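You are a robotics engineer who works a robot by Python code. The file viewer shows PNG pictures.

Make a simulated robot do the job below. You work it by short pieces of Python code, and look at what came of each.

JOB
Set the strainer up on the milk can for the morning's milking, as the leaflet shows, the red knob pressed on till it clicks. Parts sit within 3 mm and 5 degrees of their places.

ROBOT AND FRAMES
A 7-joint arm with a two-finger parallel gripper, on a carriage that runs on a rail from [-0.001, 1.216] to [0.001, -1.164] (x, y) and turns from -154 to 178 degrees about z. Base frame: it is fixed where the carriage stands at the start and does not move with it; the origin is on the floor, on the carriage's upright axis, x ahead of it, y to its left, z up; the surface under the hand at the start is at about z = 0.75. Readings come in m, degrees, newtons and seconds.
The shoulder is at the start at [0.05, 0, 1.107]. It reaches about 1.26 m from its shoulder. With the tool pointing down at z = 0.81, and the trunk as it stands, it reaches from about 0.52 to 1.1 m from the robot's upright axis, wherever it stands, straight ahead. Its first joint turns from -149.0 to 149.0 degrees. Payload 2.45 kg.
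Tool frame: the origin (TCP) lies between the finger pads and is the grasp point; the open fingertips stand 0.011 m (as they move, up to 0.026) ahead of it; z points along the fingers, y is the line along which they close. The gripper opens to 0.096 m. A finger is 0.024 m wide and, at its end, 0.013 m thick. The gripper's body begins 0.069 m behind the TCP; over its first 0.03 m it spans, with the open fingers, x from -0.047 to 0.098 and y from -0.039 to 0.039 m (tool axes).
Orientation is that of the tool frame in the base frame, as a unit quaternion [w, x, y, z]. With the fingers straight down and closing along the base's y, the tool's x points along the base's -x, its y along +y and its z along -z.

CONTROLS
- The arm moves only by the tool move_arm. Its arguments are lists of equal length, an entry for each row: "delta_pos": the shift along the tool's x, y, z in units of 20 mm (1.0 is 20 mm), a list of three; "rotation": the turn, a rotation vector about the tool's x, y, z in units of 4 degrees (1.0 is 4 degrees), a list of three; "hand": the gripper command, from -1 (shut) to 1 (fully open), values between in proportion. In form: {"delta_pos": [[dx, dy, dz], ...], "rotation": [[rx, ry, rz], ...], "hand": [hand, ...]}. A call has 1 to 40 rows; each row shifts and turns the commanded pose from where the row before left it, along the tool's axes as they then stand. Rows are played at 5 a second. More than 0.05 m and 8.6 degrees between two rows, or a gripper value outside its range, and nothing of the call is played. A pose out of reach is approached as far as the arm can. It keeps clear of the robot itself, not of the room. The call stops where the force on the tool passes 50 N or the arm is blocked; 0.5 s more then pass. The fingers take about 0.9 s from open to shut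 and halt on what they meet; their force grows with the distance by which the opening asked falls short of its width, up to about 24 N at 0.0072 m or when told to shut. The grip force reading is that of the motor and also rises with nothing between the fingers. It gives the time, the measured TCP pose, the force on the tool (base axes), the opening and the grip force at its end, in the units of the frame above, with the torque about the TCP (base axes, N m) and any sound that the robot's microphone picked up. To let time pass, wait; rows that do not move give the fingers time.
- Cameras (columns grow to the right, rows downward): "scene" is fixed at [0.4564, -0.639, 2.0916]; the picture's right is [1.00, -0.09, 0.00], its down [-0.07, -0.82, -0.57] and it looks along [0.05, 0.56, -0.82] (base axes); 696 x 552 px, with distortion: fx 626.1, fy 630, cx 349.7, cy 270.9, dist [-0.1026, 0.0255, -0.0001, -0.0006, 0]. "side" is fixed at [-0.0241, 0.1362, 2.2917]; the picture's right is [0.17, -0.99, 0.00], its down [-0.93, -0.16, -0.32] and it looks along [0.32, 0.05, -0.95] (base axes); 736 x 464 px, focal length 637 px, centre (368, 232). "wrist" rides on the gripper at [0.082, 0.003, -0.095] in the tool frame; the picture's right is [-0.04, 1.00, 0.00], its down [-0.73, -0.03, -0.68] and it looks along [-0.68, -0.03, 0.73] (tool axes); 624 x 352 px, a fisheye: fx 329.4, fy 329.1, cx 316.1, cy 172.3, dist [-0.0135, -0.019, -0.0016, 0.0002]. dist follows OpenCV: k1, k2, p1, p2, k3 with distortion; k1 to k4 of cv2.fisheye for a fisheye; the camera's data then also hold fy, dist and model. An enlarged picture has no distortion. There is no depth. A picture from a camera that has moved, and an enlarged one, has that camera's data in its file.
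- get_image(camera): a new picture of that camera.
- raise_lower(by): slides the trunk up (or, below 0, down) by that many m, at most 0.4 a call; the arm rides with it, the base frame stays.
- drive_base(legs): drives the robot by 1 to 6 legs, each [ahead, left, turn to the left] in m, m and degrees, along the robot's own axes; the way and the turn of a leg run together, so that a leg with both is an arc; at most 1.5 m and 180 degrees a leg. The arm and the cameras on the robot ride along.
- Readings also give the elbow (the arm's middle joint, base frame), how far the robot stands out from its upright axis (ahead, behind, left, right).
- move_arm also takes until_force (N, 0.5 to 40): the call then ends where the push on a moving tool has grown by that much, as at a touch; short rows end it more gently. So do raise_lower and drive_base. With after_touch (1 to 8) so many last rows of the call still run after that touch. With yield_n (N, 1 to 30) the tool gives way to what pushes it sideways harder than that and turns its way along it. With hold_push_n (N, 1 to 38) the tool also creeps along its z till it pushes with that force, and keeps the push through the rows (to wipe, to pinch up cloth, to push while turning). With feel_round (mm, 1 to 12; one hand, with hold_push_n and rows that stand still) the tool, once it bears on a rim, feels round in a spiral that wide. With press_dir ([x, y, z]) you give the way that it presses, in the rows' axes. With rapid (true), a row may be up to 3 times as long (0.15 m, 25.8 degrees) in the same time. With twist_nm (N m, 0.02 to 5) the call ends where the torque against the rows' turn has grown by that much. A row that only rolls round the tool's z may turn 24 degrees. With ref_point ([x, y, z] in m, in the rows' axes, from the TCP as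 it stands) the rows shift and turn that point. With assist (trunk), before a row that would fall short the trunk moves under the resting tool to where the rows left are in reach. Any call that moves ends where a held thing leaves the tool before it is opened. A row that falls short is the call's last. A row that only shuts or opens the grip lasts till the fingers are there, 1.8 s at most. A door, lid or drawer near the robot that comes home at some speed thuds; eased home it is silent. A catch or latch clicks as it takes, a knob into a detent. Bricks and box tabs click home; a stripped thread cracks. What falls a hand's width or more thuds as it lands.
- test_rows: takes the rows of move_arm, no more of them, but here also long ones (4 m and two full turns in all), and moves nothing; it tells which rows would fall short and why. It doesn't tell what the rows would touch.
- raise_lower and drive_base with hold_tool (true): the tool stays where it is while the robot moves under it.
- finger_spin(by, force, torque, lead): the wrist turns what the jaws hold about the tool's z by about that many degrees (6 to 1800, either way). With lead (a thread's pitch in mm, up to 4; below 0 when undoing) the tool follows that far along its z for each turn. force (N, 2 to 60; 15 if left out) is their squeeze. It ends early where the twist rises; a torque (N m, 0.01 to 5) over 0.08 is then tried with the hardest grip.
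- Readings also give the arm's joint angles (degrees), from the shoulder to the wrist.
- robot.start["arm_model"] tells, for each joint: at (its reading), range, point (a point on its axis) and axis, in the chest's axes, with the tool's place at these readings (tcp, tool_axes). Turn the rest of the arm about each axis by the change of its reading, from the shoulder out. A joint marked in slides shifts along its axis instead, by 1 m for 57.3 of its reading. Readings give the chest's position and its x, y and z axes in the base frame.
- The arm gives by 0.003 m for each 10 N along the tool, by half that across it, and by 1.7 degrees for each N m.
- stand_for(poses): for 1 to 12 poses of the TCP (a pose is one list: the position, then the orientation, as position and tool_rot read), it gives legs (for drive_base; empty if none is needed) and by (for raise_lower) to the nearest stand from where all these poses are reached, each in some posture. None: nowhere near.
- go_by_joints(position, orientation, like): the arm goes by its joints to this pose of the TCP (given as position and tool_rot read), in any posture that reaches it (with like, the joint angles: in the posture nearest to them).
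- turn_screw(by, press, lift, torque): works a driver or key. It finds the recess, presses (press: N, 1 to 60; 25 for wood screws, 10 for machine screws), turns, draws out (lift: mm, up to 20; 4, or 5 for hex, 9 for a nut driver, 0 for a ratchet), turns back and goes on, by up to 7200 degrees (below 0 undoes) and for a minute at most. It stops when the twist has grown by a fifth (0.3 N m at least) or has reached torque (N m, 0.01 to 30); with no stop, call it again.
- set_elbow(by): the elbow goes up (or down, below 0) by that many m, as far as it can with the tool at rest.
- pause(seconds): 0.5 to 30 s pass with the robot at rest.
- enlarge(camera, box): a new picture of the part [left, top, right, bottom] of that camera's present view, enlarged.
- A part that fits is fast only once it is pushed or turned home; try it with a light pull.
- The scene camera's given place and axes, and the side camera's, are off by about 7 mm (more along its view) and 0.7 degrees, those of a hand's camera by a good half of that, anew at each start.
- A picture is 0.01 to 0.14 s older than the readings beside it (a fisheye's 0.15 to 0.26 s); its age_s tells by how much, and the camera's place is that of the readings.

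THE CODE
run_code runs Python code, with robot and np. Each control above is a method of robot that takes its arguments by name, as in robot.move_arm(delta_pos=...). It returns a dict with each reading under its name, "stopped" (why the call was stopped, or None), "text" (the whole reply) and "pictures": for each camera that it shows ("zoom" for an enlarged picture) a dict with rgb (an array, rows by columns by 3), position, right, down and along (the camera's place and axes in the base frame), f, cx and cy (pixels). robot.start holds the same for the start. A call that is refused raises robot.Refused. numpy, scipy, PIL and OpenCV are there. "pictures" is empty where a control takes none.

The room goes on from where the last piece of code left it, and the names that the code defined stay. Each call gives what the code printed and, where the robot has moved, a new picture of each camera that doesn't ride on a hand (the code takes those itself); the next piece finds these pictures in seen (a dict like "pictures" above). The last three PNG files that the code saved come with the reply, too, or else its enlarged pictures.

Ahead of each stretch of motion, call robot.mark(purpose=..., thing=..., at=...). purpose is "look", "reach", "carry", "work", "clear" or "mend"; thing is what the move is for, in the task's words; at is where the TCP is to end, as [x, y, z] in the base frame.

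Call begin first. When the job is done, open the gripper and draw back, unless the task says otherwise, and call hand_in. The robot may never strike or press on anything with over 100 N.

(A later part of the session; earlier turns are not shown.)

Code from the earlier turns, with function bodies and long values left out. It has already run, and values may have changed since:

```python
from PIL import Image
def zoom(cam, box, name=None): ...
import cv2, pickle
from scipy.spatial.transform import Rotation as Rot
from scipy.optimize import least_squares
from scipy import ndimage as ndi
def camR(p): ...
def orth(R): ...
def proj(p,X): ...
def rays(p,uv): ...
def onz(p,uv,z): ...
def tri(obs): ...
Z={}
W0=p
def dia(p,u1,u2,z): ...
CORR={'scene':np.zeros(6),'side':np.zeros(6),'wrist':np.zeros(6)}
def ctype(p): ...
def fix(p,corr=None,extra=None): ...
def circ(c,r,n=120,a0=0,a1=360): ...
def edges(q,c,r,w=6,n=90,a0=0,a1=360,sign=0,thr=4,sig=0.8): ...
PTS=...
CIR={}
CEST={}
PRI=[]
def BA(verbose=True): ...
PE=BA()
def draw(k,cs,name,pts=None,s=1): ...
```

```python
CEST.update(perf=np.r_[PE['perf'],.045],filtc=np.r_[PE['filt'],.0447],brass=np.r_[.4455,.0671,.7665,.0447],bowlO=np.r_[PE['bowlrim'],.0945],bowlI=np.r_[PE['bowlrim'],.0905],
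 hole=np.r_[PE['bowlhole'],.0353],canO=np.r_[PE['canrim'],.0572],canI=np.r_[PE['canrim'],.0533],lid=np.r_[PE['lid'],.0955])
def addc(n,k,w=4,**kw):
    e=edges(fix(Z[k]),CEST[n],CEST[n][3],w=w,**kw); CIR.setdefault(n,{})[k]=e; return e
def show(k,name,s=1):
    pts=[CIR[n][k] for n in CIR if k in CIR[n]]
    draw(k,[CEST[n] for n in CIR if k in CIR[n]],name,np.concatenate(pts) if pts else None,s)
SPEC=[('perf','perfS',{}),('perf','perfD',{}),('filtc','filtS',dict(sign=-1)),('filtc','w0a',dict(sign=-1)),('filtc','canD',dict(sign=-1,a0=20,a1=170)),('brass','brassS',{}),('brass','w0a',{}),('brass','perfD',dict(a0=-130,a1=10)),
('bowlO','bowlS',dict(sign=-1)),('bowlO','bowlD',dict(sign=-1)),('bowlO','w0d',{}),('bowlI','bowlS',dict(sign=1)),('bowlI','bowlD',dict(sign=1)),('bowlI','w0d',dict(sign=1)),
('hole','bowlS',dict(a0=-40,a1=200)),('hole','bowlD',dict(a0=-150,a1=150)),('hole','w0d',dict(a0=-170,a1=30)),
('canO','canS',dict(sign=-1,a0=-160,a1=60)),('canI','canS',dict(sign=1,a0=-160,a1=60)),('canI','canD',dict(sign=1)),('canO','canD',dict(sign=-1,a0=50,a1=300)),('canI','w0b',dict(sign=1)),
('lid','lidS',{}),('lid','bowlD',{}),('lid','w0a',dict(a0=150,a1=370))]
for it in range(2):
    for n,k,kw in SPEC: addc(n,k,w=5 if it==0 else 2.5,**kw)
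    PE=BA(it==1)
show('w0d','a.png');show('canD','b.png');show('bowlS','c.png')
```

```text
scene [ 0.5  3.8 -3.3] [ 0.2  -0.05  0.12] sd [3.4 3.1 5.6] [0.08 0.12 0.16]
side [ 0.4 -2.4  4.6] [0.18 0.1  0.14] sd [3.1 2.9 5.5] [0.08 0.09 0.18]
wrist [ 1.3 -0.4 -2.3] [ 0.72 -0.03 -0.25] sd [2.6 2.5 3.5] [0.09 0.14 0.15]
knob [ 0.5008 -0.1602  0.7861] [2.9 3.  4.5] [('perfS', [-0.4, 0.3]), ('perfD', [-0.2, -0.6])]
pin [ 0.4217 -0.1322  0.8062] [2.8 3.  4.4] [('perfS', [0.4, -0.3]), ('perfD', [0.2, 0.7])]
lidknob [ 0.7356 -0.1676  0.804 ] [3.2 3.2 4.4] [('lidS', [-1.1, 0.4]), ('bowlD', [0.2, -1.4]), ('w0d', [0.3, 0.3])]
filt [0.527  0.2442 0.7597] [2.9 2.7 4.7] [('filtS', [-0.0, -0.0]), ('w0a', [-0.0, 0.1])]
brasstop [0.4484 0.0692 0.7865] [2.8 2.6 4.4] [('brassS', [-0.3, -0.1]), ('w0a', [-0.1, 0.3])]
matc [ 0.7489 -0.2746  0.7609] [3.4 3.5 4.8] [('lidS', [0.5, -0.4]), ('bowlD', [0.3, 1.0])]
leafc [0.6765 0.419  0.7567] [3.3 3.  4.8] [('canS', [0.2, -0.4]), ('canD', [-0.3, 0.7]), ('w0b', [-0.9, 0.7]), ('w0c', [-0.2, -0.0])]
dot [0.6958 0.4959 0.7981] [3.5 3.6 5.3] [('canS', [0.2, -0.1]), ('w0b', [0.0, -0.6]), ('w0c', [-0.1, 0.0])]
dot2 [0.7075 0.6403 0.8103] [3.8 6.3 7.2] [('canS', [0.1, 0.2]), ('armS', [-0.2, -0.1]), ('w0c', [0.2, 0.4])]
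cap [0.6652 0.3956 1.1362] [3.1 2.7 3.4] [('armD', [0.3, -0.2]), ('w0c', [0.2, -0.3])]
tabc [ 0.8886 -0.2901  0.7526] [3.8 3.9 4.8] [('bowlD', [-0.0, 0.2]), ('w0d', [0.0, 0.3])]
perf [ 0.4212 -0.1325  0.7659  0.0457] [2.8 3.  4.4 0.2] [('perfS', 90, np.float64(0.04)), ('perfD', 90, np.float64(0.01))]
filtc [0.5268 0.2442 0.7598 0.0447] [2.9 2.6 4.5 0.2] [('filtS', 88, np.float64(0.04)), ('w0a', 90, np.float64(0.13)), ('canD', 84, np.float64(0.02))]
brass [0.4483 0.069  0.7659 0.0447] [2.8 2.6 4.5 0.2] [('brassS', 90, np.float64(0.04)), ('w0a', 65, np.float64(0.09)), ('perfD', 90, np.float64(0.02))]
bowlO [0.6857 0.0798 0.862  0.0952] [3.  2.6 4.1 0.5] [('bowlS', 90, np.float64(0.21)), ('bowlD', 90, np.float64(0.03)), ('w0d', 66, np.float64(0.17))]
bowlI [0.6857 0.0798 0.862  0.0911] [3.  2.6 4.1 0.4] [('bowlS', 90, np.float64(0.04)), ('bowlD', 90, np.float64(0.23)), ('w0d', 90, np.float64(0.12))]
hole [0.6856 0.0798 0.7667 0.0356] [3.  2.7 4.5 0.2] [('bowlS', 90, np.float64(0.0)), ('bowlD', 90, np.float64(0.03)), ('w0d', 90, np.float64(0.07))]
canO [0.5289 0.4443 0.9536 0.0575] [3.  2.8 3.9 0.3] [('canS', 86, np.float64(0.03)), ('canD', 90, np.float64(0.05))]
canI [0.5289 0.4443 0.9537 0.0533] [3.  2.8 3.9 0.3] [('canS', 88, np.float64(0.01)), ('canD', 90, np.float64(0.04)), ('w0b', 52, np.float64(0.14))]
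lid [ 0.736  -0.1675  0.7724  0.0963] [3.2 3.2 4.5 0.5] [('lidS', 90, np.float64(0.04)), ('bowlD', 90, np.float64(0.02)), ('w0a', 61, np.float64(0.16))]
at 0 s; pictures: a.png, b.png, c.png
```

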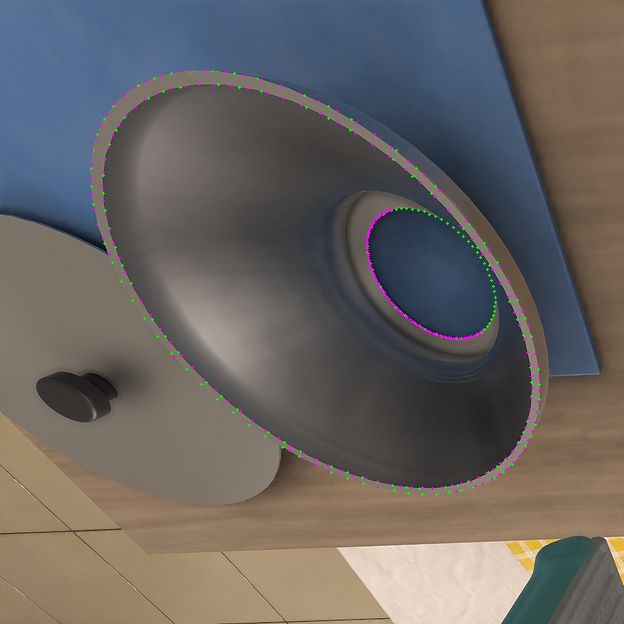

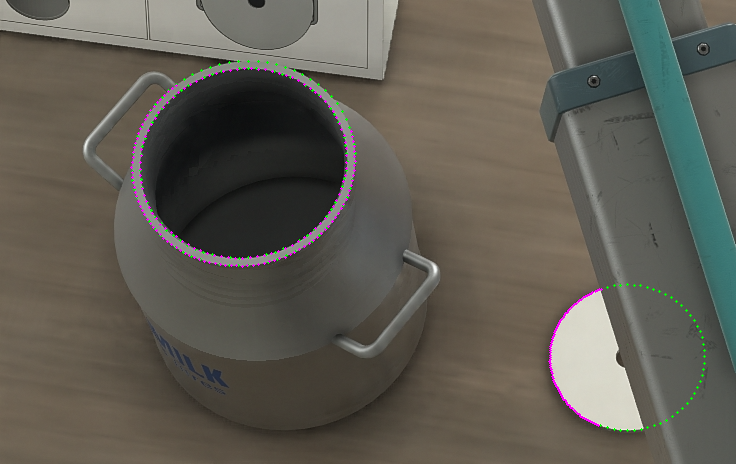

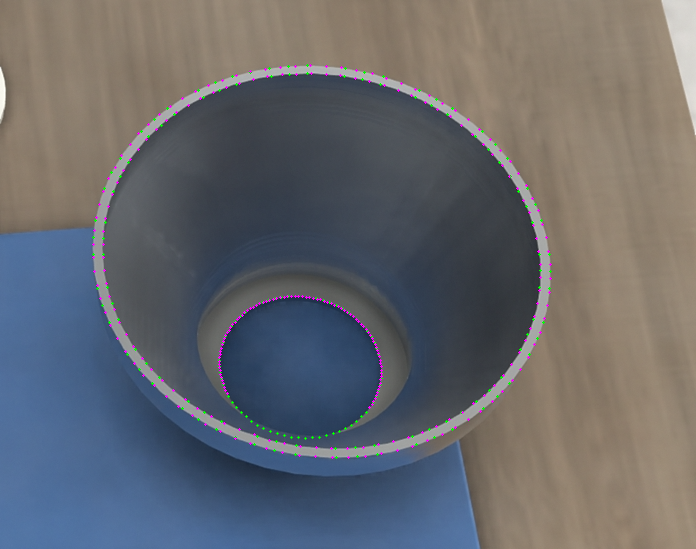

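```python
b=CEST['bowlO']
def fitc(obs,c0,free):
    c0=np.array(c0,float)
    def rs(x):
        c=c0.copy(); c[free]=x
        return np.concatenate([(np.linalg.norm(onz(q,uv,c[2])[:,:2]-c[:2],axis=1)-c[3])*1000 for q,uv in obs if len(uv)])
    s=least_squares(rs,c0[free],loss='cauchy',f_scale=0.2,x_scale=0.001); c=c0.copy(); c[free]=s.x
    return c,float(np.median(abs(s.fun)))
qS,qD,qW=fix(Z['bowlS']),fix(Z['bowlD']),fix(Z['w0d'])
print('band bottom',fitc([(qS,[(330,475)]),(qD,[(185,344.5)]),(qW,[(549,380)])],[b[0],b[1],.845,b[3]],[2]))
print('throat top',fitc([(qS,[(197,342),(412,358),(335,433),(243,416)]),(qD,[(107,252),(240,255),(172,309.5)]),(qW,[(499.5,325),(400,197)])],[b[0],b[1],.785,.047],[2,3]))
q=fix(Z['w0c']); 
for uv in [(98,288),(501,279)]:
    d=rays(q,uv)[0]; t=(PE['cap'][0]-q['position'][0])/d[0]; print('cap',q['position']+t*d)
print('knuckle',onz(fix(Z['armS']),[(350,367)],1.1362),onz(fix(Z['armD']),[(221,162)],1.1362))
for uv,y in [((184,203),.3365-.048),((198,238),.3365-.048),((415,195),.3365+.048),((402,232),.3365+.048),((165,322),.3365-.048),((133,277),.3365-.048),((437,315),.3365+.048),((468,270),.3365+.048)]:
    d=rays(q,uv)[0]; t=(y-q['position'][1])/d[1]; print('pad',q['position']+t*d-[.6826,.3365,1.0957])
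Q0=[0,0,1,0]
poses=[[.686,.173,.87],[.529,.537,1.1],[.421,-.1325,.80],[.529,.444,.97],[.527,.244,.765],[.448,.069,.79],[.501,-.16,.79],[.736,-.1675,.81],[.529,.444,1.12]]
print(robot.stand_for(poses=[p_+Q0 for p_ in poses])['text'])
zoom('side',[120,220,580,360],'a.png');zoom('scene',[290,470,500,552],'b.png')
Z['w0e']=zoom('wrist',[150,180,330,260],'c.png')
```

```text
band bottom (array([0.6857, 0.0798, 0.8469, 0.0952]), 0.14589777154738748)
throat top (array([0.6857, 0.0798, 0.7885, 0.0467]), 0.2072605997499935)
cap [0.6652 0.2759 1.1351]
cap [0.6652 0.3954 1.1363]
knuckle [[0.6789 0.274  1.1362]] [[0.6787 0.3969 1.1362]]
pad [-0.0163 -0.048  -0.0063]
pad [ 0.0035 -0.048  -0.0068]
pad [-0.0152  0.048  -0.0074]
pad [ 0.0081  0.048  -0.0114]
pad [ 0.0033 -0.048   0.0384]
pad [-0.0216 -0.048   0.0392]
pad [0.0057 0.048  0.0369]
pad [-0.0218  0.048   0.0407]
legs: [[-0.0003, 0.3009, 0.0]]
by: 0.0
at 0 s; pictures: scene, side, a.png, b.png, c.png
```

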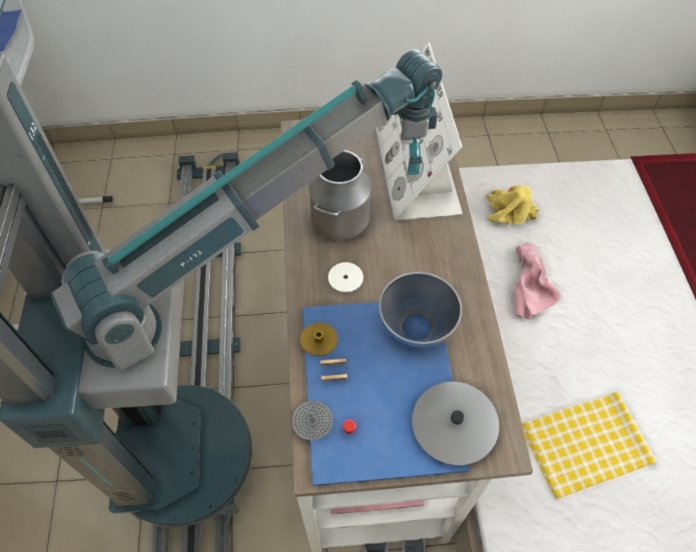

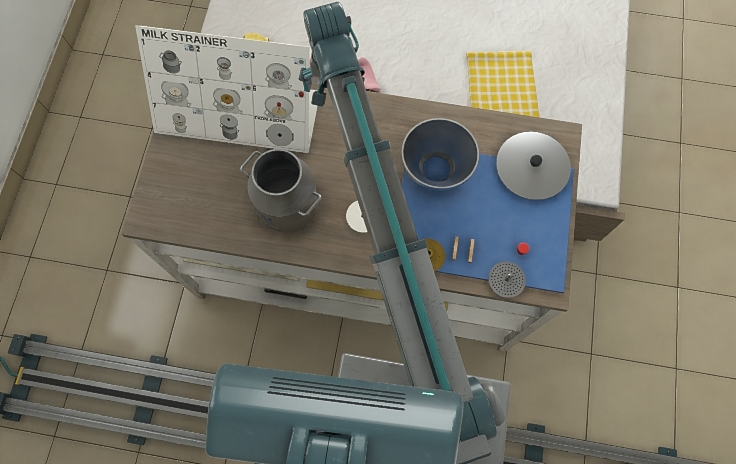

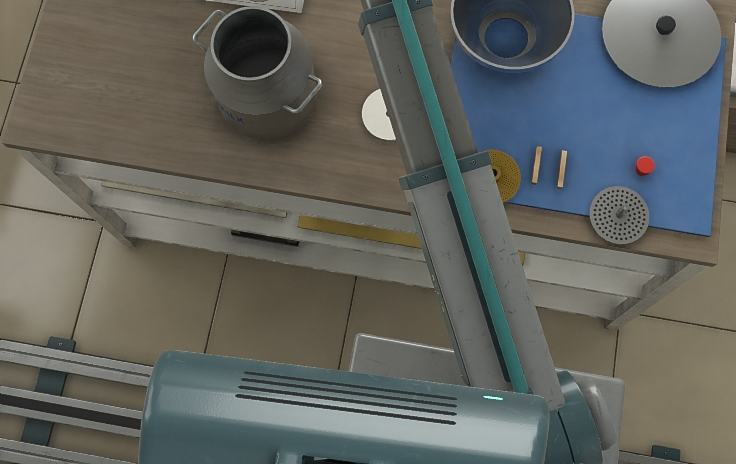

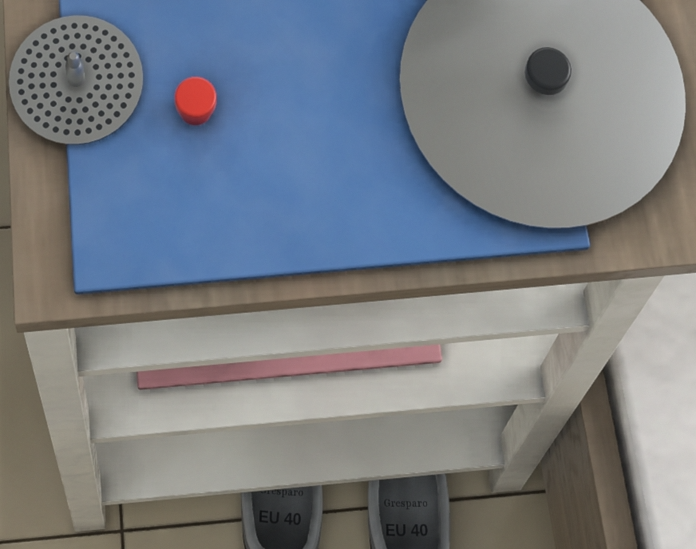

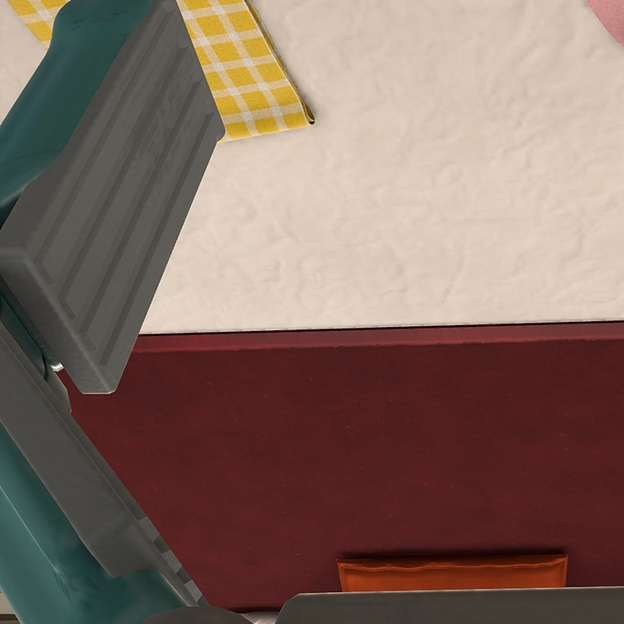

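```python
def pri_hand(Pd,Cd,f):
    c=Pd['cap']; yl=2*.3365-c[1]
    return np.r_[proj(f('armD'),[.6826,c[1],c[2]])[0]-(221,162),proj(f('armS'),[.6826,yl,c[2]])[0]-(350,367),proj(f('w0c'),[c[0],yl,c[2]])[0]-(98,288)]/2.0
PRI[:]=[pri_hand,lambda Pd,Cd,f:(Pd['tabc'][2]-.75)/.003]
PE=BA(False)
for n in CEST: print(n,CEST[n])
print(CORR)
LAST=robot.start
def quatR(q): return Rot.from_quat([q[1],q[2],q[3],q[0]])
RD=quatR([0,0,1,0])
def st(r):
    global LAST
    LAST=r
    print('t',r['clock'],'pos',np.array(r['position']),'rot',np.degrees((quatR(r['tool_rot'])*RD.inv()).as_rotvec()).round(2),'F',r['contact_force'],'M',r['moment'],'w',r['gripper_width'],'gf',r['gripper_force'],'stop',r['stopped'])
    for l in r['text'].split('\n'):
        if l.split(':')[0] not in ('clock','position','tool_rot','contact_force','moment','gripper_width','gripper_force','joint angles','elbow','trunk travel left (down, up)','robot x, y, heading','stands out','chest position','chest axes'): print('  >',l)
    return r
def hw(w): return float(np.clip(w/0.048-1,-1,1))
HAND=1.0
def path(P,blend):
    P=[np.array(a,float) for a in P]; out=[P[0]]
    for i in range(1,len(P)-1):
        a,b_,c=P[i-1],P[i],P[i+1]; la,lc=np.linalg.norm(a-b_),np.linalg.norm(c-b_)
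        s=b_+(a-b_)/la*min(blend,la/2); e=b_+(c-b_)/lc*min(blend,lc/2)
        for t in np.linspace(0,1,15): out.append((1-t)**2*s+2*t*(1-t)*b_+t*t*e)
    out.append(P[-1]); out=np.array(out); return out,np.r_[0,np.cumsum(np.linalg.norm(np.diff(out,axis=0),axis=1))]
def rows(wps,R=None,hand=None,step=0.04,blend=0.06,hspan=(0,0.8),rspan=(0,1),p0=None,nmin=2):
    p0=np.array(LAST['position'] if p0 is None else p0,float); R0=quatR(LAST['tool_rot']); R=R0 if R is None else R
    pts,s=path([p0]+list(wps),blend); L=s[-1]; rv=(R0.inv()*R).as_rotvec()
    n=int(max(nmin,np.ceil(L/step)+2,np.ceil(np.degrees(np.linalg.norm(rv))/7/(rspan[1]-rspan[0]))+2))
    v=np.minimum(np.minimum(np.arange(1,n+1),np.arange(n,0,-1)),3.); u=np.cumsum(v)/v.sum()
    hand=HAND if hand is None else hand
    D,Q,H=[],[],[]; pp,Rp=p0,R0
    for ui in u:
        pn=np.array([np.interp(ui*L,s,pts[:,k]) for k in range(3)]); Rn=R0*Rot.from_rotvec(rv*np.clip((ui-rspan[0])/(rspan[1]-rspan[0]),0,1))
        D.append((Rp.inv().apply(pn-pp)/0.02).tolist()); Q.append((np.degrees((Rp.inv()*Rn).as_rotvec())/4).tolist())
        H.append(float(np.clip(HAND+(hand-HAND)*np.clip((ui-hspan[0])/(hspan[1]-hspan[0]),0,1),-1,1))); pp,Rp=pn,Rn
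    return dict(delta_pos=D,rotation=Q,hand=H)
def play(rw,**kw):
    global HAND
    r=robot.move_arm(**rw,**kw); HAND=rw['hand'][-1]; return st(r)
def grip(h,n=1): return play(dict(delta_pos=[[0,0,0]]*n,rotation=[[0,0,0]]*n,hand=[h]*n))
b=CEST['bowlO']; G=np.array([b[0],b[1]+0.0932,b[2]+0.026+0.02])
rw=rows([G+[0,0,0.07],G],R=RD,hand=hw(0.022),p0=[.6826,.3365,1.0957])
print(G,robot.test_rows(**rw)['text'])
robot.mark(purpose="reach",thing="strainer bowl",at=[float(G[0]),float(G[1]),float(b[2]+0.011)])
r=play(rw)
print(r['pictures'].keys())
Z['w1a']=zoom('wrist',[100,0,420,260],'a.png');Z['w1b']=zoom('wrist',[250,60,380,200],'b.png');print(Z['w1a']['position'])
Z['g1S']=zoom('scene',[365,220,485,360],'c.png')
```

```text
perf [ 0.4238 -0.1331  0.7633  0.0458]
filtc [0.5298 0.2445 0.757  0.0448]
brass [0.451  0.0689 0.7632 0.0448]
bowlO [0.6891 0.0797 0.8596 0.0955]
bowlI [0.689  0.0797 0.8597 0.0914]
hole [0.689  0.0797 0.764  0.0357]
canO [0.5318 0.4452 0.9514 0.0577]
canI [0.5318 0.4452 0.9515 0.0535]
lid [ 0.7395 -0.1683  0.7699  0.0966]
{'scene': array([ 0.0028,  0.0041, -0.0051,  0.0039, -0.0013,  0.0021]), 'side': array([-0.0001, -0.0041,  0.0037,  0.003 ,  0.0013,  0.0024]), 'wrist': array([ 0.0021,  0.0008,  0.0008,  0.0129, -0.0002, -0.0044])}
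[0.6891 0.1729 0.9056] every row is in reach
t 2.5 pos [0.6878 0.1729 0.9068] rot [0.23 0.11 0.11] F [-1.6, 0.0, 0.1] M [0.03, -0.03, -0.03] w 0.0217 gf 0.1 stop None
  > joints allow a turn about the tool's z of: [150.0, -180.0]
dict_keys([])
[0.6063 0.1762 1.0015]
at 2 s; pictures: scene, side, a.png, b.png, c.png
```

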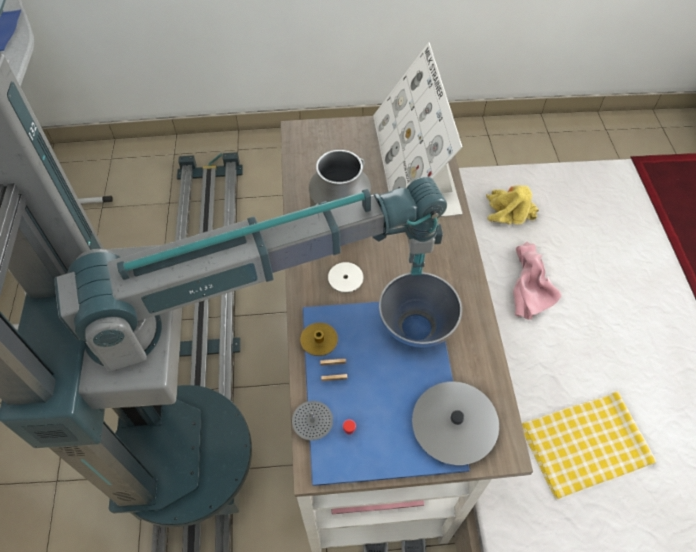

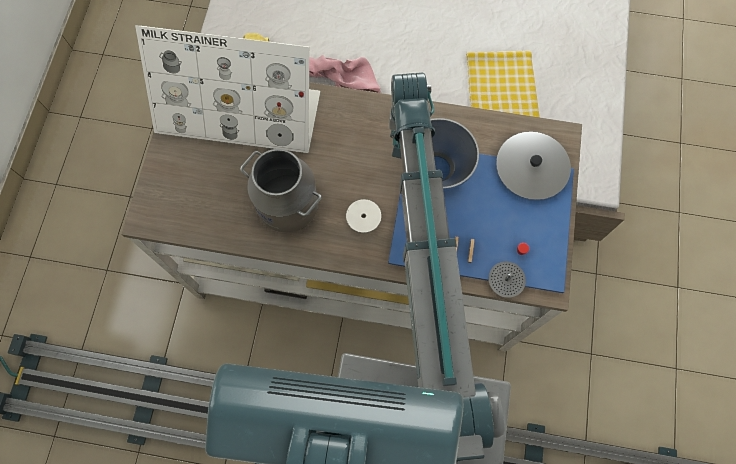

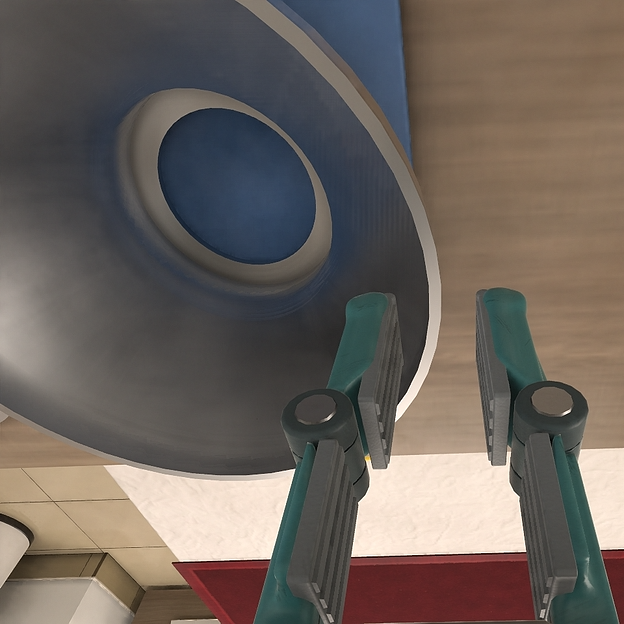

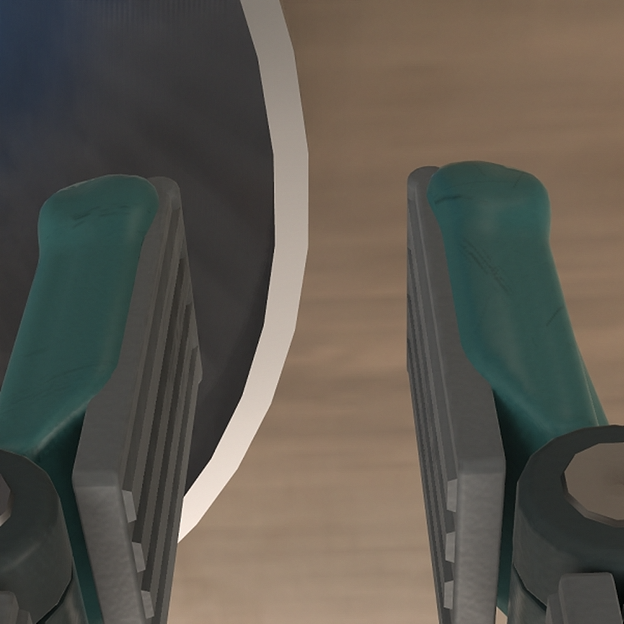

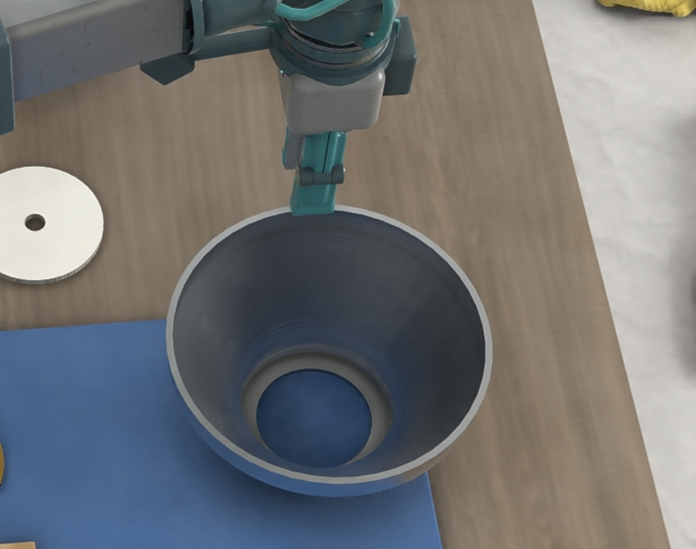

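```python
Z['can2S']=zoom('scene',[295,135,385,205]); Z['filtD']=zoom('side',[320,185,410,245],'a.png')
for n,k,kw in [('hole','w1a',{}),('bowlI','w1a',dict(sign=1,a0=0,a1=170)),('bowlO','w1a',dict(sign=-1,a0=60,a1=110)),('canO','can2S',dict(sign=-1)),('canI','can2S',dict(sign=1)),('filtc','filtD',dict(sign=-1))]:
    print(n,k,len(addc(n,k,w=7,**kw)))
RC0=orth(camR(W0)); MOUNT=RD.inv().apply(W0['position']-[.6826,.3365,1.0957]); RCT=RC0@RD.as_matrix()
def toolpose(p):
    Rt=Rot.from_matrix(orth(camR(p)).T@RCT); return p['position']-Rt.apply(MOUNT),Rt
PE=BA()
tp,Rt=toolpose(Z['w1a']); print(tp,np.degrees((Rt*RD.inv()).as_rotvec()))
def ontool(p,uv,ax,val):
    tp,Rt=toolpose(p); q=fix(p); o=Rt.inv().apply(q['position']-tp); d=Rt.inv().apply(rays(q,uv)[0]); return o+d*(val-o[ax])/d[ax]
capx=.6826-PE['cap'][0]; print(capx)
print(ontool(Z['w0c'],(98,288),0,capx),ontool(Z['w0c'],(501,279),0,capx))
print(ontool(Z['w1a'],(315,409),0,capx),ontool(Z['w1a'],(552.5,402),0,capx))
print('knuckle',onz(fix(Z['g1S']),[(321.5,175.5)],tp[2]-ontool(Z['w1a'],(315,409),0,capx)[2]))
show('w1a','b.png')
```

```text
hole w1a 89
bowlI w1a 66
bowlO w1a 90
canO can2S 90
canI can2S 90
filtc filtD 90
scene [  2.8   6.  -13.4] [ 0.21 -0.06  0.17] sd [2.4 1.9 3.1] [0.06 0.09 0.1 ]
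side [ 1.7 -1.3 -4.2] [0.12 0.12 0.18] sd [2.3 1.9 3.2] [0.07 0.08 0.11]
wrist [ 2.   1.  -0.1] [ 0.74 -0.06 -0.24] sd [0.4 1.5 1.7] [0.07 0.1  0.1 ]
knob [ 0.5032 -0.1638  0.7814] [1.2 1.1 2.5] [('perfS', [-0.4, 0.3]), ('perfD', [-0.2, -0.6])]
pin [ 0.4234 -0.1356  0.8017] [1.2 1.2 2.5] [('perfS', [0.4, -0.3]), ('perfD', [0.2, 0.6])]
lidknob [ 0.74   -0.1711  0.7996] [1.2 1.1 2.3] [('lidS', [-1.1, 0.4]), ('bowlD', [0.2, -1.4]), ('w0d', [0.3, 0.4])]
filt [0.5293 0.244  0.7548] [0.7 1.  2.6] [('filtS', [-0.0, -0.0]), ('w0a', [-0.0, 0.1])]
brasstop [0.4501 0.0676 0.7819] [0.9 0.9 2.3] [('brassS', [-0.2, -0.1]), ('w0a', [-0.1, 0.3])]
matc [ 0.7536 -0.279   0.7561] [1.4 1.3 2.8] [('lidS', [0.5, -0.4]), ('bowlD', [0.3, 1.0])]
leafc [0.6801 0.4206 0.7519] [0.9 0.9 2.8] [('canS', [0.3, -0.4]), ('canD', [-0.3, 0.8]), ('w0b', [-0.9, 0.7]), ('w0c', [-0.2, -0.0])]
dot [0.6995 0.4981 0.7936] [1.1 2.1 3.6] [('canS', [0.3, -0.1]), ('w0b', [0.0, -0.6]), ('w0c', [-0.1, 0.0])]
dot2 [0.7112 0.644  0.8057] [1.5 5.3 6. ] [('canS', [0.1, 0.2]), ('armS', [-0.1, -0.1]), ('w0c', [0.1, 0.3])]
cap [0.6692 0.3975 1.1338] [0.5 0.3 2.2] [('armD', [-1.2, -1.0]), ('w0c', [-0.0, -1.6])]
tabc [ 0.8943 -0.2944  0.7482] [1.6 1.7 2.3] [('bowlD', [-0.2, 0.2]), ('w0d', [-0.2, 0.4])]
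perf [ 0.4229 -0.1359  0.761   0.0461] [1.1 1.1 2.2 0.1] [('perfS', 90, np.float64(0.06)), ('perfD', 90, np.float64(0.04))]
filtc [0.5292 0.244  0.755  0.0451] [0.6 0.6 2.3 0.1] [('filtS', 88, np.float64(0.06)), ('w0a', 90, np.float64(0.11)), ('canD', 84, np.float64(0.17)), ('filtD', 90, np.float64(0.19))]
brass [0.4501 0.0673 0.761  0.0451] [0.8 0.8 2.2 0.1] [('brassS', 90, np.float64(0.04)), ('w0a', 65, np.float64(0.09)), ('perfD', 90, np.float64(0.05))]
bowlO [0.6895 0.0784 0.8582 0.096 ] [0.7 0.6 2.2 0.2] [('bowlS', 90, np.float64(0.16)), ('bowlD', 90, np.float64(0.07)), ('w0d', 66, np.float64(0.17)), ('w1a', 90, np.float64(0.16))]
bowlI [0.6895 0.0784 0.8582 0.0919] [0.7 0.6 2.2 0.2] [('bowlS', 90, np.float64(0.11)), ('bowlD', 90, np.float64(0.18)), ('w0d', 90, np.float64(0.09)), ('w1a', 66, np.float64(0.23))]
hole [0.6895 0.0784 0.7621 0.0359] [0.7 0.6 2.2 0.1] [('bowlS', 90, np.float64(0.07)), ('bowlD', 90, np.float64(0.06)), ('w0d', 90, np.float64(0.12)), ('w1a', 89, np.float64(0.12))]
canO [0.531  0.4459 0.9504 0.058 ] [0.6 0.5 2.2 0.1] [('canS', 86, np.float64(0.17)), ('canD', 90, np.float64(0.07)), ('can2S', 90, np.float64(0.15))]
canI [0.531  0.4459 0.9505 0.0538] [0.6 0.5 2.2 0.1] [('canS', 88, np.float64(0.22)), ('canD', 90, np.float64(0.13)), ('w0b', 52, np.float64(0.16)), ('can2S', 90, np.float64(0.21))]
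lid [ 0.7405 -0.171   0.7677  0.0972] [1.1 1.  2.2 0.2] [('lidS', 90, np.float64(0.07)), ('bowlD', 90, np.float64(0.05)), ('w0a', 61, np.float64(0.15))]
[0.689  0.1735 0.9065] [0.1229 0.0565 0.0801]
0.01341995529051243
[ 0.0134 -0.0613 -0.0375] [ 0.0134  0.0607 -0.0387]
[ 0.0134 -0.0243 -0.0221] [ 0.0134  0.0244 -0.0224]
knuckle [[0.689  0.1466 0.9286]]
at 2 s; pictures: a.png, b.png
```

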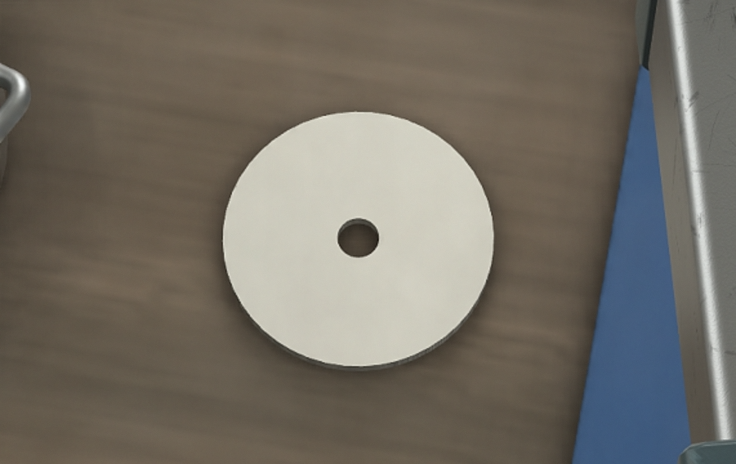

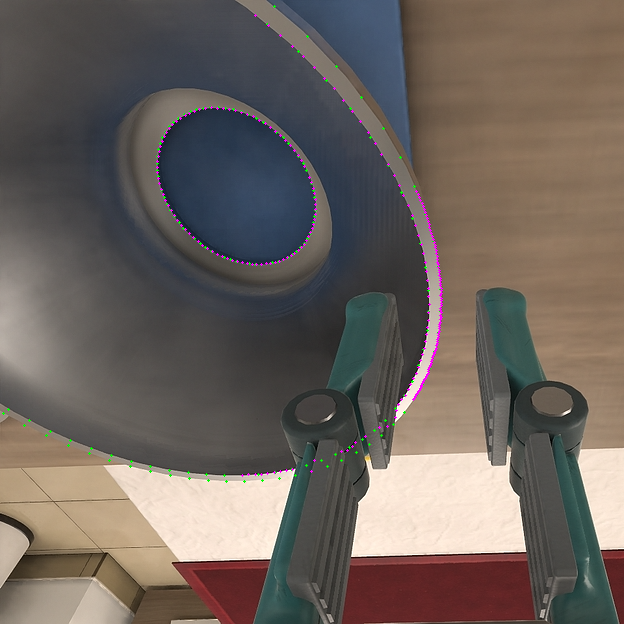

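```python
Z['g1S2']=zoom('scene',[395,240,440,285]); Z['g1D']=zoom('side',[375,110,435,165])
Z['w1c']=zoom('wrist',[230,110,400,240])
def marks(k,pts,name,s=1,crop=None):
    p=Z[k] if isinstance(k,str) else k
    q=fix(p); im=cv2.resize(p['rgb'],None,fx=s,fy=s,interpolation=cv2.INTER_CUBIC).copy()
    for u in proj(q,pts): cv2.circle(im,tuple(np.round((u+.5)*s-.5).astype(int).tolist()),2,(255,0,255),-1)
    if crop is not None: im=im[crop[1]*s:crop[3]*s,crop[0]*s:crop[2]*s]
    Image.fromarray(im).save(name)
P=[[sx*.0134,sy*.0243,-.0222] for sx in(-1,1) for sy in (-1,1)]+[[sx*.012,sy*yy,.0255] for sx in(-1,1) for sy in (-1,1) for yy in (.011,.024)]
P=tp+Rt.apply(P); P=np.r_[P,circ(CEST['bowlO'],.096,60),circ(CEST['bowlO'],.092,60)]
marks('g1S2',P,'a.png');marks('g1D',P,'b.png');marks('w1c',P,'c.png')
print(pri_hand(PE,CEST,lambda k:fix(Z[k]))*2)
```

```text
[ 3.814   0.6756 -0.0322 -0.6495  0.157   1.3606]
at 2 s; pictures: a.png, b.png, c.png
```

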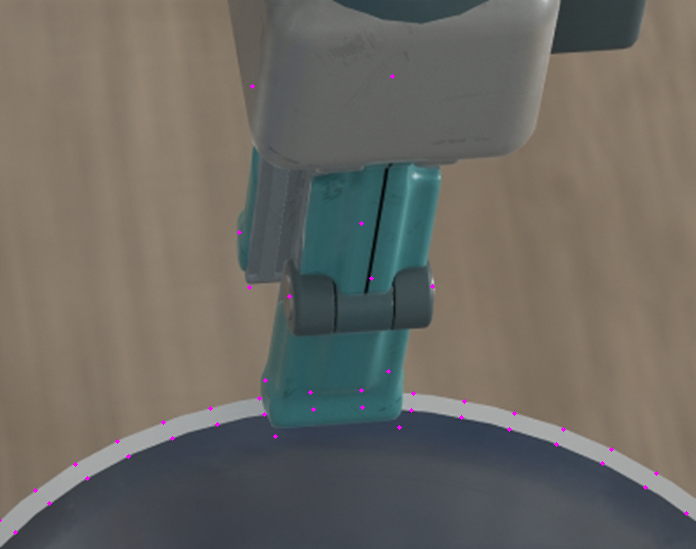

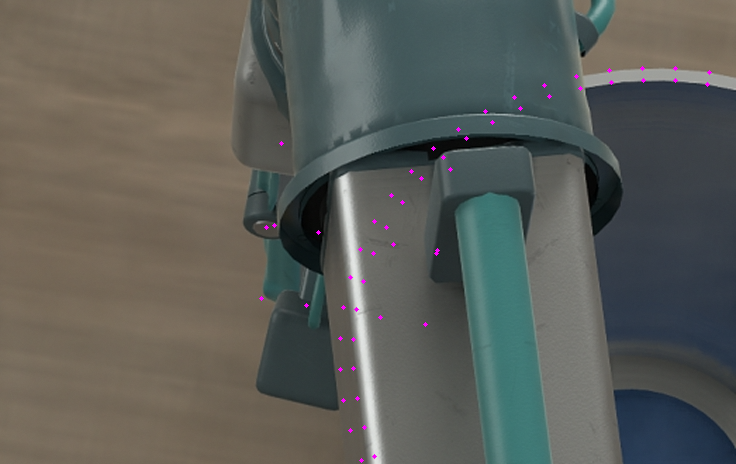

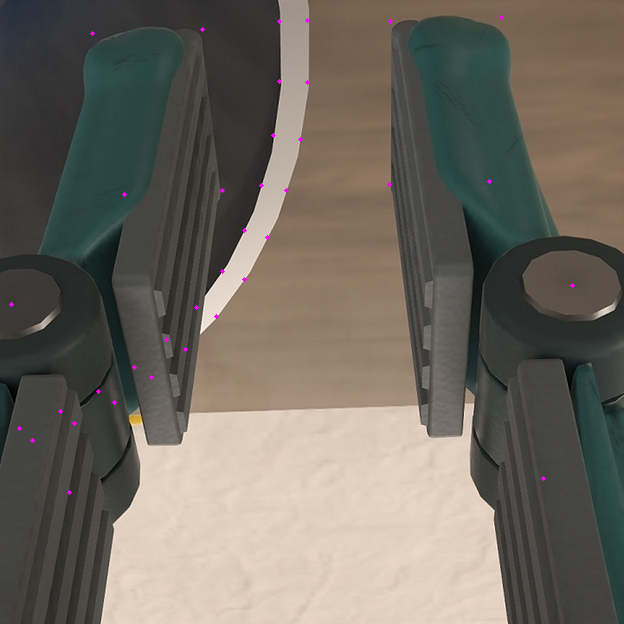

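```python
CMD=G.copy(); CR=RD
def rows(wps,R=None,hand=None,step=0.04,blend=0.06,hspan=(0,0.8),rspan=(0,1),nmin=2):
    p0=CMD.copy(); R0=CR; R=R0 if R is None else R
    pts,s=path([p0]+list(wps),blend); L=s[-1]; rv=(R0.inv()*R).as_rotvec()
    n=int(max(nmin,np.ceil(L/step)+2,np.ceil(np.degrees(np.linalg.norm(rv))/7/(rspan[1]-rspan[0]))+2))
    v=np.minimum(np.minimum(np.arange(1,n+1),np.arange(n,0,-1)),3.); u=np.cumsum(v)/v.sum()
    hand=HAND if hand is None else hand
    D,Q,H=[],[],[]; pp,Rp=p0,R0
    for ui in u:
        pn=np.array([np.interp(ui*L,s,pts[:,k]) for k in range(3)]); Rn=R0*Rot.from_rotvec(rv*np.clip((ui-rspan[0])/(rspan[1]-rspan[0]),0,1))
        D.append((Rp.inv().apply(pn-pp)/0.02).tolist()); Q.append((np.degrees((Rp.inv()*Rn).as_rotvec())/4).tolist())
        H.append(float(np.clip(HAND+(hand-HAND)*np.clip((ui-hspan[0])/(hspan[1]-hspan[0]),0,1),-1,1))); pp,Rp=pn,Rn
    return dict(delta_pos=D,rotation=Q,hand=H)
def now():
    return toolpose(robot.get_image(camera='wrist')['pictures']['wrist'])
def play(rw,**kw):
    global HAND,CMD,CR
    r=robot.move_arm(**rw,**kw); HAND=rw['hand'][-1]
    for d,q in zip(rw['delta_pos'],rw['rotation']):
        CMD=CMD+CR.apply(np.array(d)*0.02); CR=CR*Rot.from_rotvec(np.radians(np.array(q)*4.0))
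    st(r); tp,Rt=now(); print('   cmd',CMD,'cam-pose',tp,np.degrees((Rt*CR.inv()).as_rotvec()).round(2))
    if r['stopped'] or 'hold_push_n' in kw or 'yield_n' in kw: CMD=tp.copy()
    return r
def cat(*rs): return {k:sum((r[k] for r in rs),[]) for k in ('delta_pos','rotation','hand')}
play(rows([[.6895,.1721,.8692]],step=0.015))
grip(-1)
Z['w2a']=zoom('wrist',[100,0,420,260],'a.png');Z['g2S']=zoom('scene',[365,230,485,360],'b.png')
```

```text
t 4.1 pos [0.6884 0.1723 0.8684] rot [0.23 0.11 0.11] F [0.7, 0.0, -0.9] M [-0.04, -0.02, -0.03] w 0.0217 gf 0.1 stop None
  > joints allow a turn about the tool's z of: [150.0, -180.0]
   cmd [0.6895 0.1721 0.8692] cam-pose [0.6882 0.1715 0.87  ] [0.24 0.16 0.1 ]
t 5.2 pos [0.6885 0.1722 0.8685] rot [-0.11  0.11  0.11] F [0.6, -0.3, 1.5] M [-0.27, -0.02, 0.03] w 0.005 gf 22.4 stop None
  > mean force: [0.25, -0.01, 0.31]
  > joints allow a turn about the tool's z of: [150.0, -180.0]
   cmd [0.6895 0.1721 0.8692] cam-pose [0.6885 0.1723 0.8697] [-0.04  0.11  0.14]
at 5 s; pictures: scene, side, a.png, b.png
```

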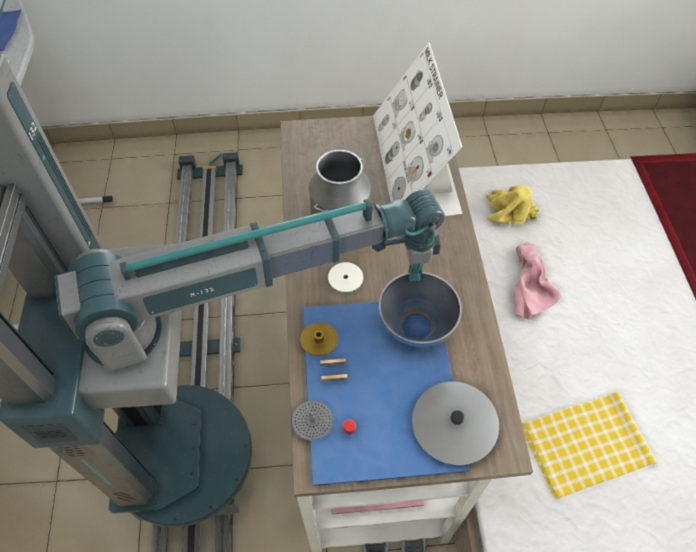

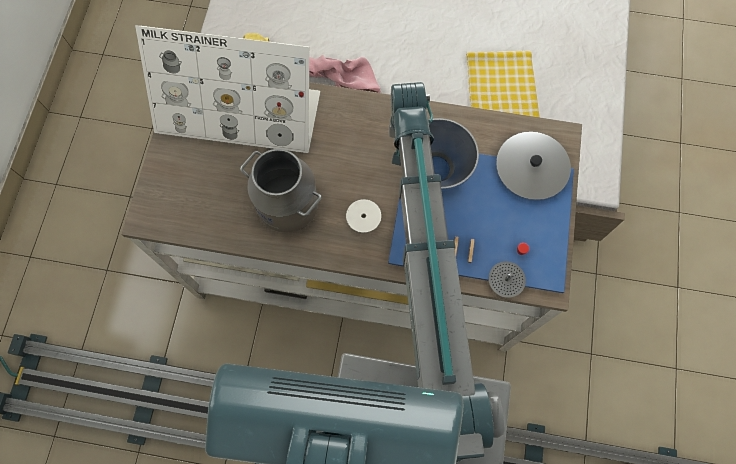

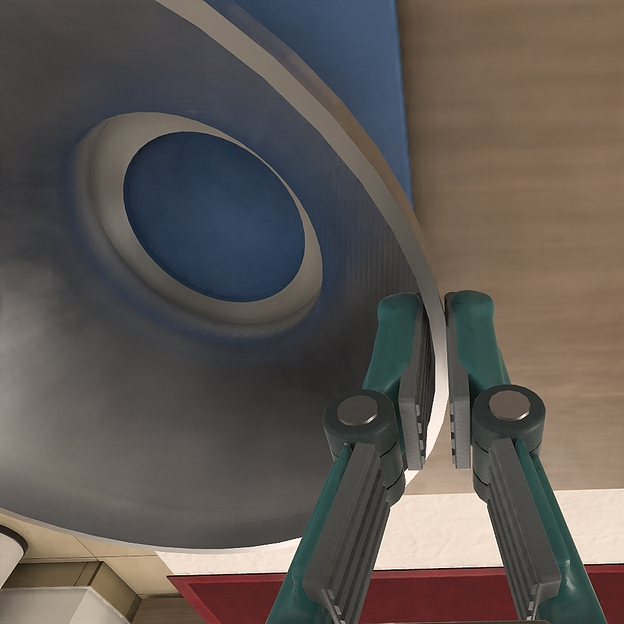

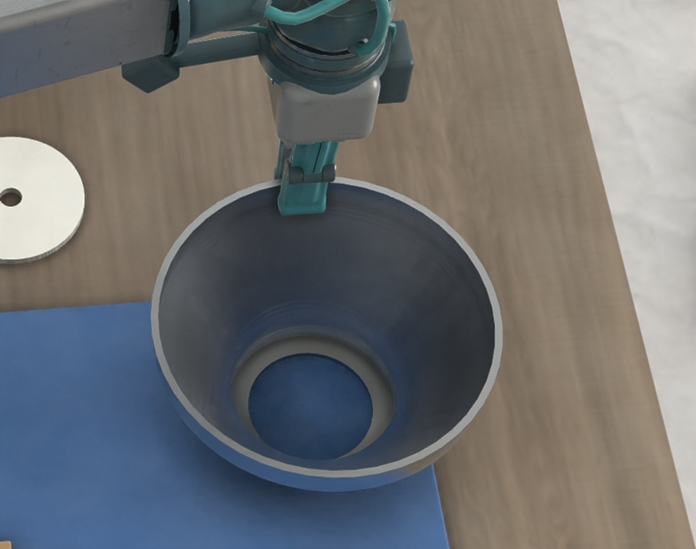

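```python
robot.mark(purpose="carry",thing="strainer bowl",at=[0.531,0.54,1.04])
r=play(rows([[.6895,.1721,.95],[.532,.1721,1.10]],step=0.025))
Z['w3a']=zoom('wrist',[100,0,420,260],'a.png');Z['g3S']=zoom('scene',[290,170,440,310],'b.png');Z['g3D']=zoom('side',[370,110,530,230],'c.png')
```

```text
t 8.5 pos [0.532  0.1717 1.1001] rot [0.34 0.11 0.  ] F [-0.8, -0.4, -2.7] M [0.23, 0.03, -0.01] w 0.0041 gf 22.1 stop None
  > joints allow a turn about the tool's z of: [150.0, -190.0]
   cmd [0.532  0.1721 1.1   ] cam-pose [0.5329 0.1712 1.1003] [0.37 0.17 0.04]
at 9 s; pictures: scene, side, a.png, b.png, c.png
```

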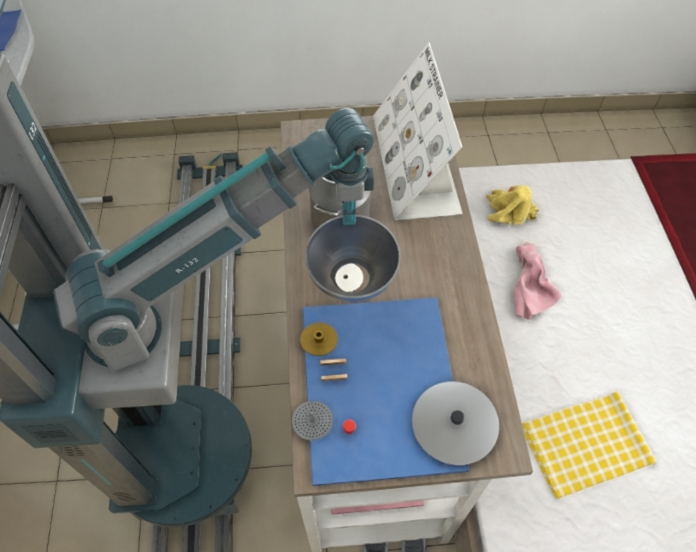

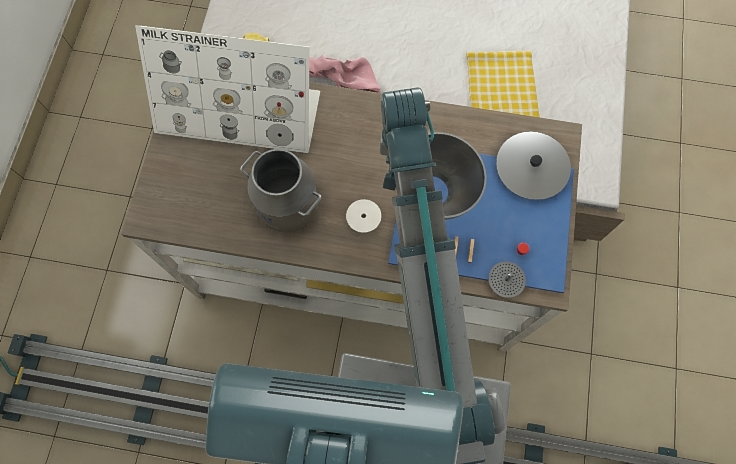

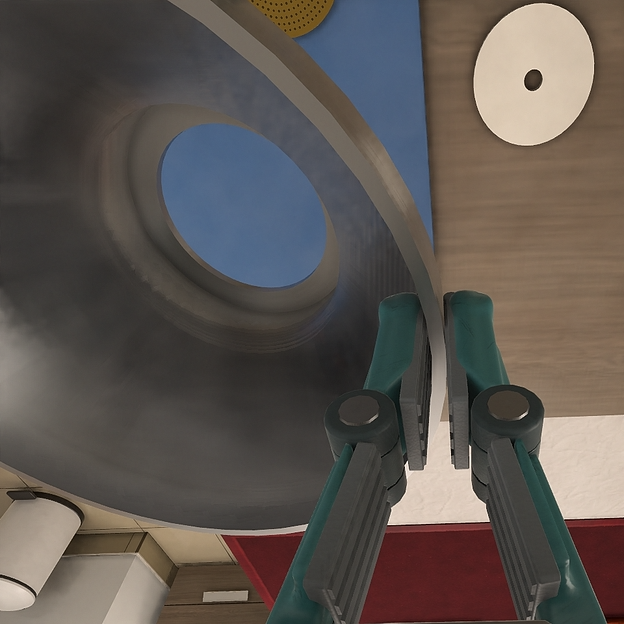

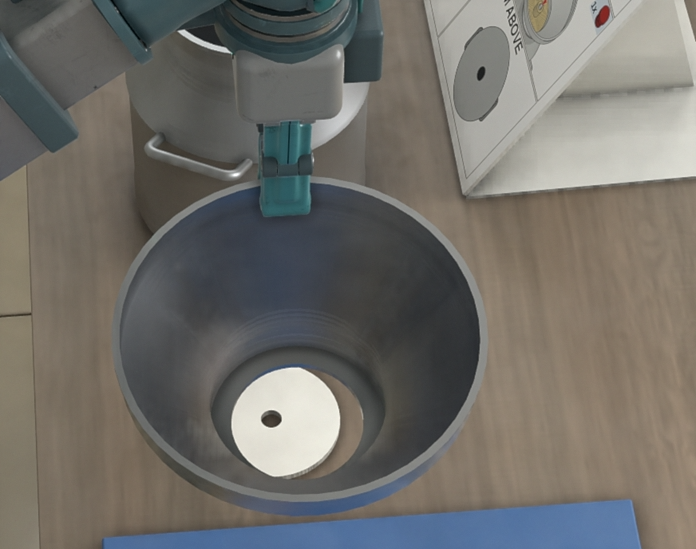

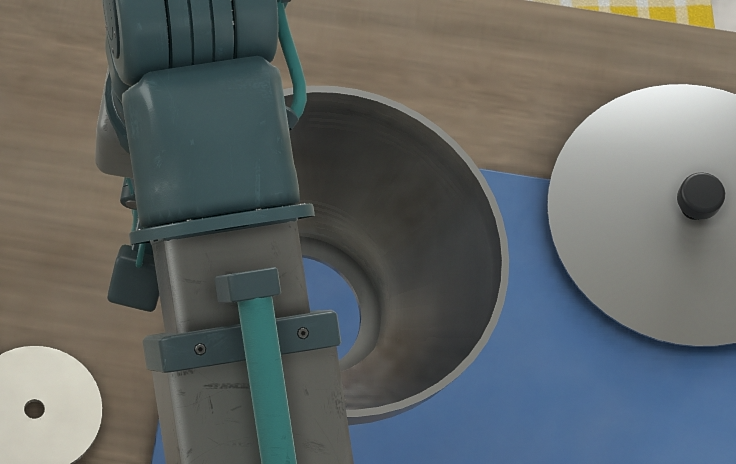

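```python
def inbody(q,x):
    Rb=Rot.from_rotvec([x[3],x[4],0]); q2=dict(q); q2['position']=Rb.inv().apply(q['position']-x[:3])
    for k in('right','down','along'): q2[k]=Rb.inv().apply(q[k])
    return q2
def cres(q,uv,c):
    X=onz(q,uv,c[2]); d=X-c[:3]; d*=c[3]/np.linalg.norm(d,axis=1)[:,None]
    P=proj(q,c[:3]+d); T=proj(q,c[:3]+d+0.001*np.c_[-d[:,1],d[:,0],0*d[:,0]])-P; T/=np.linalg.norm(T,axis=1)[:,None]
    return (uv-P)[:,0]*T[:,1]-(uv-P)[:,1]*T[:,0]
def fitbody(x0,spec,ws=(10,5,2.5),free=(0,1,2,3,4)):
    x=np.array(x0,float); free=list(free); Q={s[0]:fix(Z[s[0]]) for s in spec}
    for w in ws:
        E=[(k,np.array([0,0,h,r]),edges(inbody(Q[k],x),[0,0,h],r,w=w,**kw)) for k,r,h,kw in spec]
        def rs(y):
            xx=x.copy(); xx[free]=y
            return np.concatenate([cres(inbody(Q[k],xx),uv,c) for k,c,uv in E if len(uv)])
        s=least_squares(rs,x[free],loss='cauchy',f_scale=max(.5,w/6),x_scale=0.001); x[free]=s.x
    print('body',x[:3],'tilt',np.degrees(x[3:]).round(2),[(k,len(uv),round(float(np.median(abs(cres(inbody(Q[k],x),uv,c)))),2)) for k,c,uv in E if len(uv)])
    return x,E
def showbody(k,x,E,name,s=1):
    q=inbody(fix(Z[k]),x); im=cv2.resize(q['rgb'],None,fx=s,fy=s,interpolation=cv2.INTER_CUBIC).copy()
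    for kk,c,uv in E:
        if kk!=k: continue
        for u in proj(q,circ(c,c[3],72)):
            if abs(u).max()<5000: cv2.circle(im,tuple(np.round((u+.5)*s-.5).astype(int).tolist()),1,(0,255,0),-1)
        for u in uv: cv2.circle(im,tuple(np.round((u+.5)*s-.5).astype(int).tolist()),1,(255,0,255),-1)
    Image.fromarray(im).save(name)
hc=tri([(fix(Z['w3a']),(245,206)),(fix(Z['g3S']),(297,421)),(fix(Z['g3D']),(300,314))]); print(hc)
x0=np.r_[hc[0]-[0,0,.002],np.radians(9),0]
xb,E=fitbody(x0,[('g3S',.092,.1,{}),('g3S',.096,.1,{}),('g3D',.092,.1,dict(a0=-160,a1=0,sign=1)),('w3a',.036,.002,{}),('w3a',.092,.1,dict(a0=110,a1=150,sign=1))],ws=(5,3,2))
showbody('g3S',xb,E,'a.png');showbody('w3a',xb,E,'b.png')
```

```text
(array([0.5302, 0.0884, 0.983 ]), [0.001334395355383273, 0.0011590737058164507, 0.001107576105603048])
body [0.5299 0.0894 0.9845] tilt [9.76 0.1 ] [('g3S', 45, 0.45), ('g3S', 61, 0.37), ('g3D', 2, 1.25), ('w3a', 55, 0.46)]
at 9 s; pictures: a.png, b.png
```

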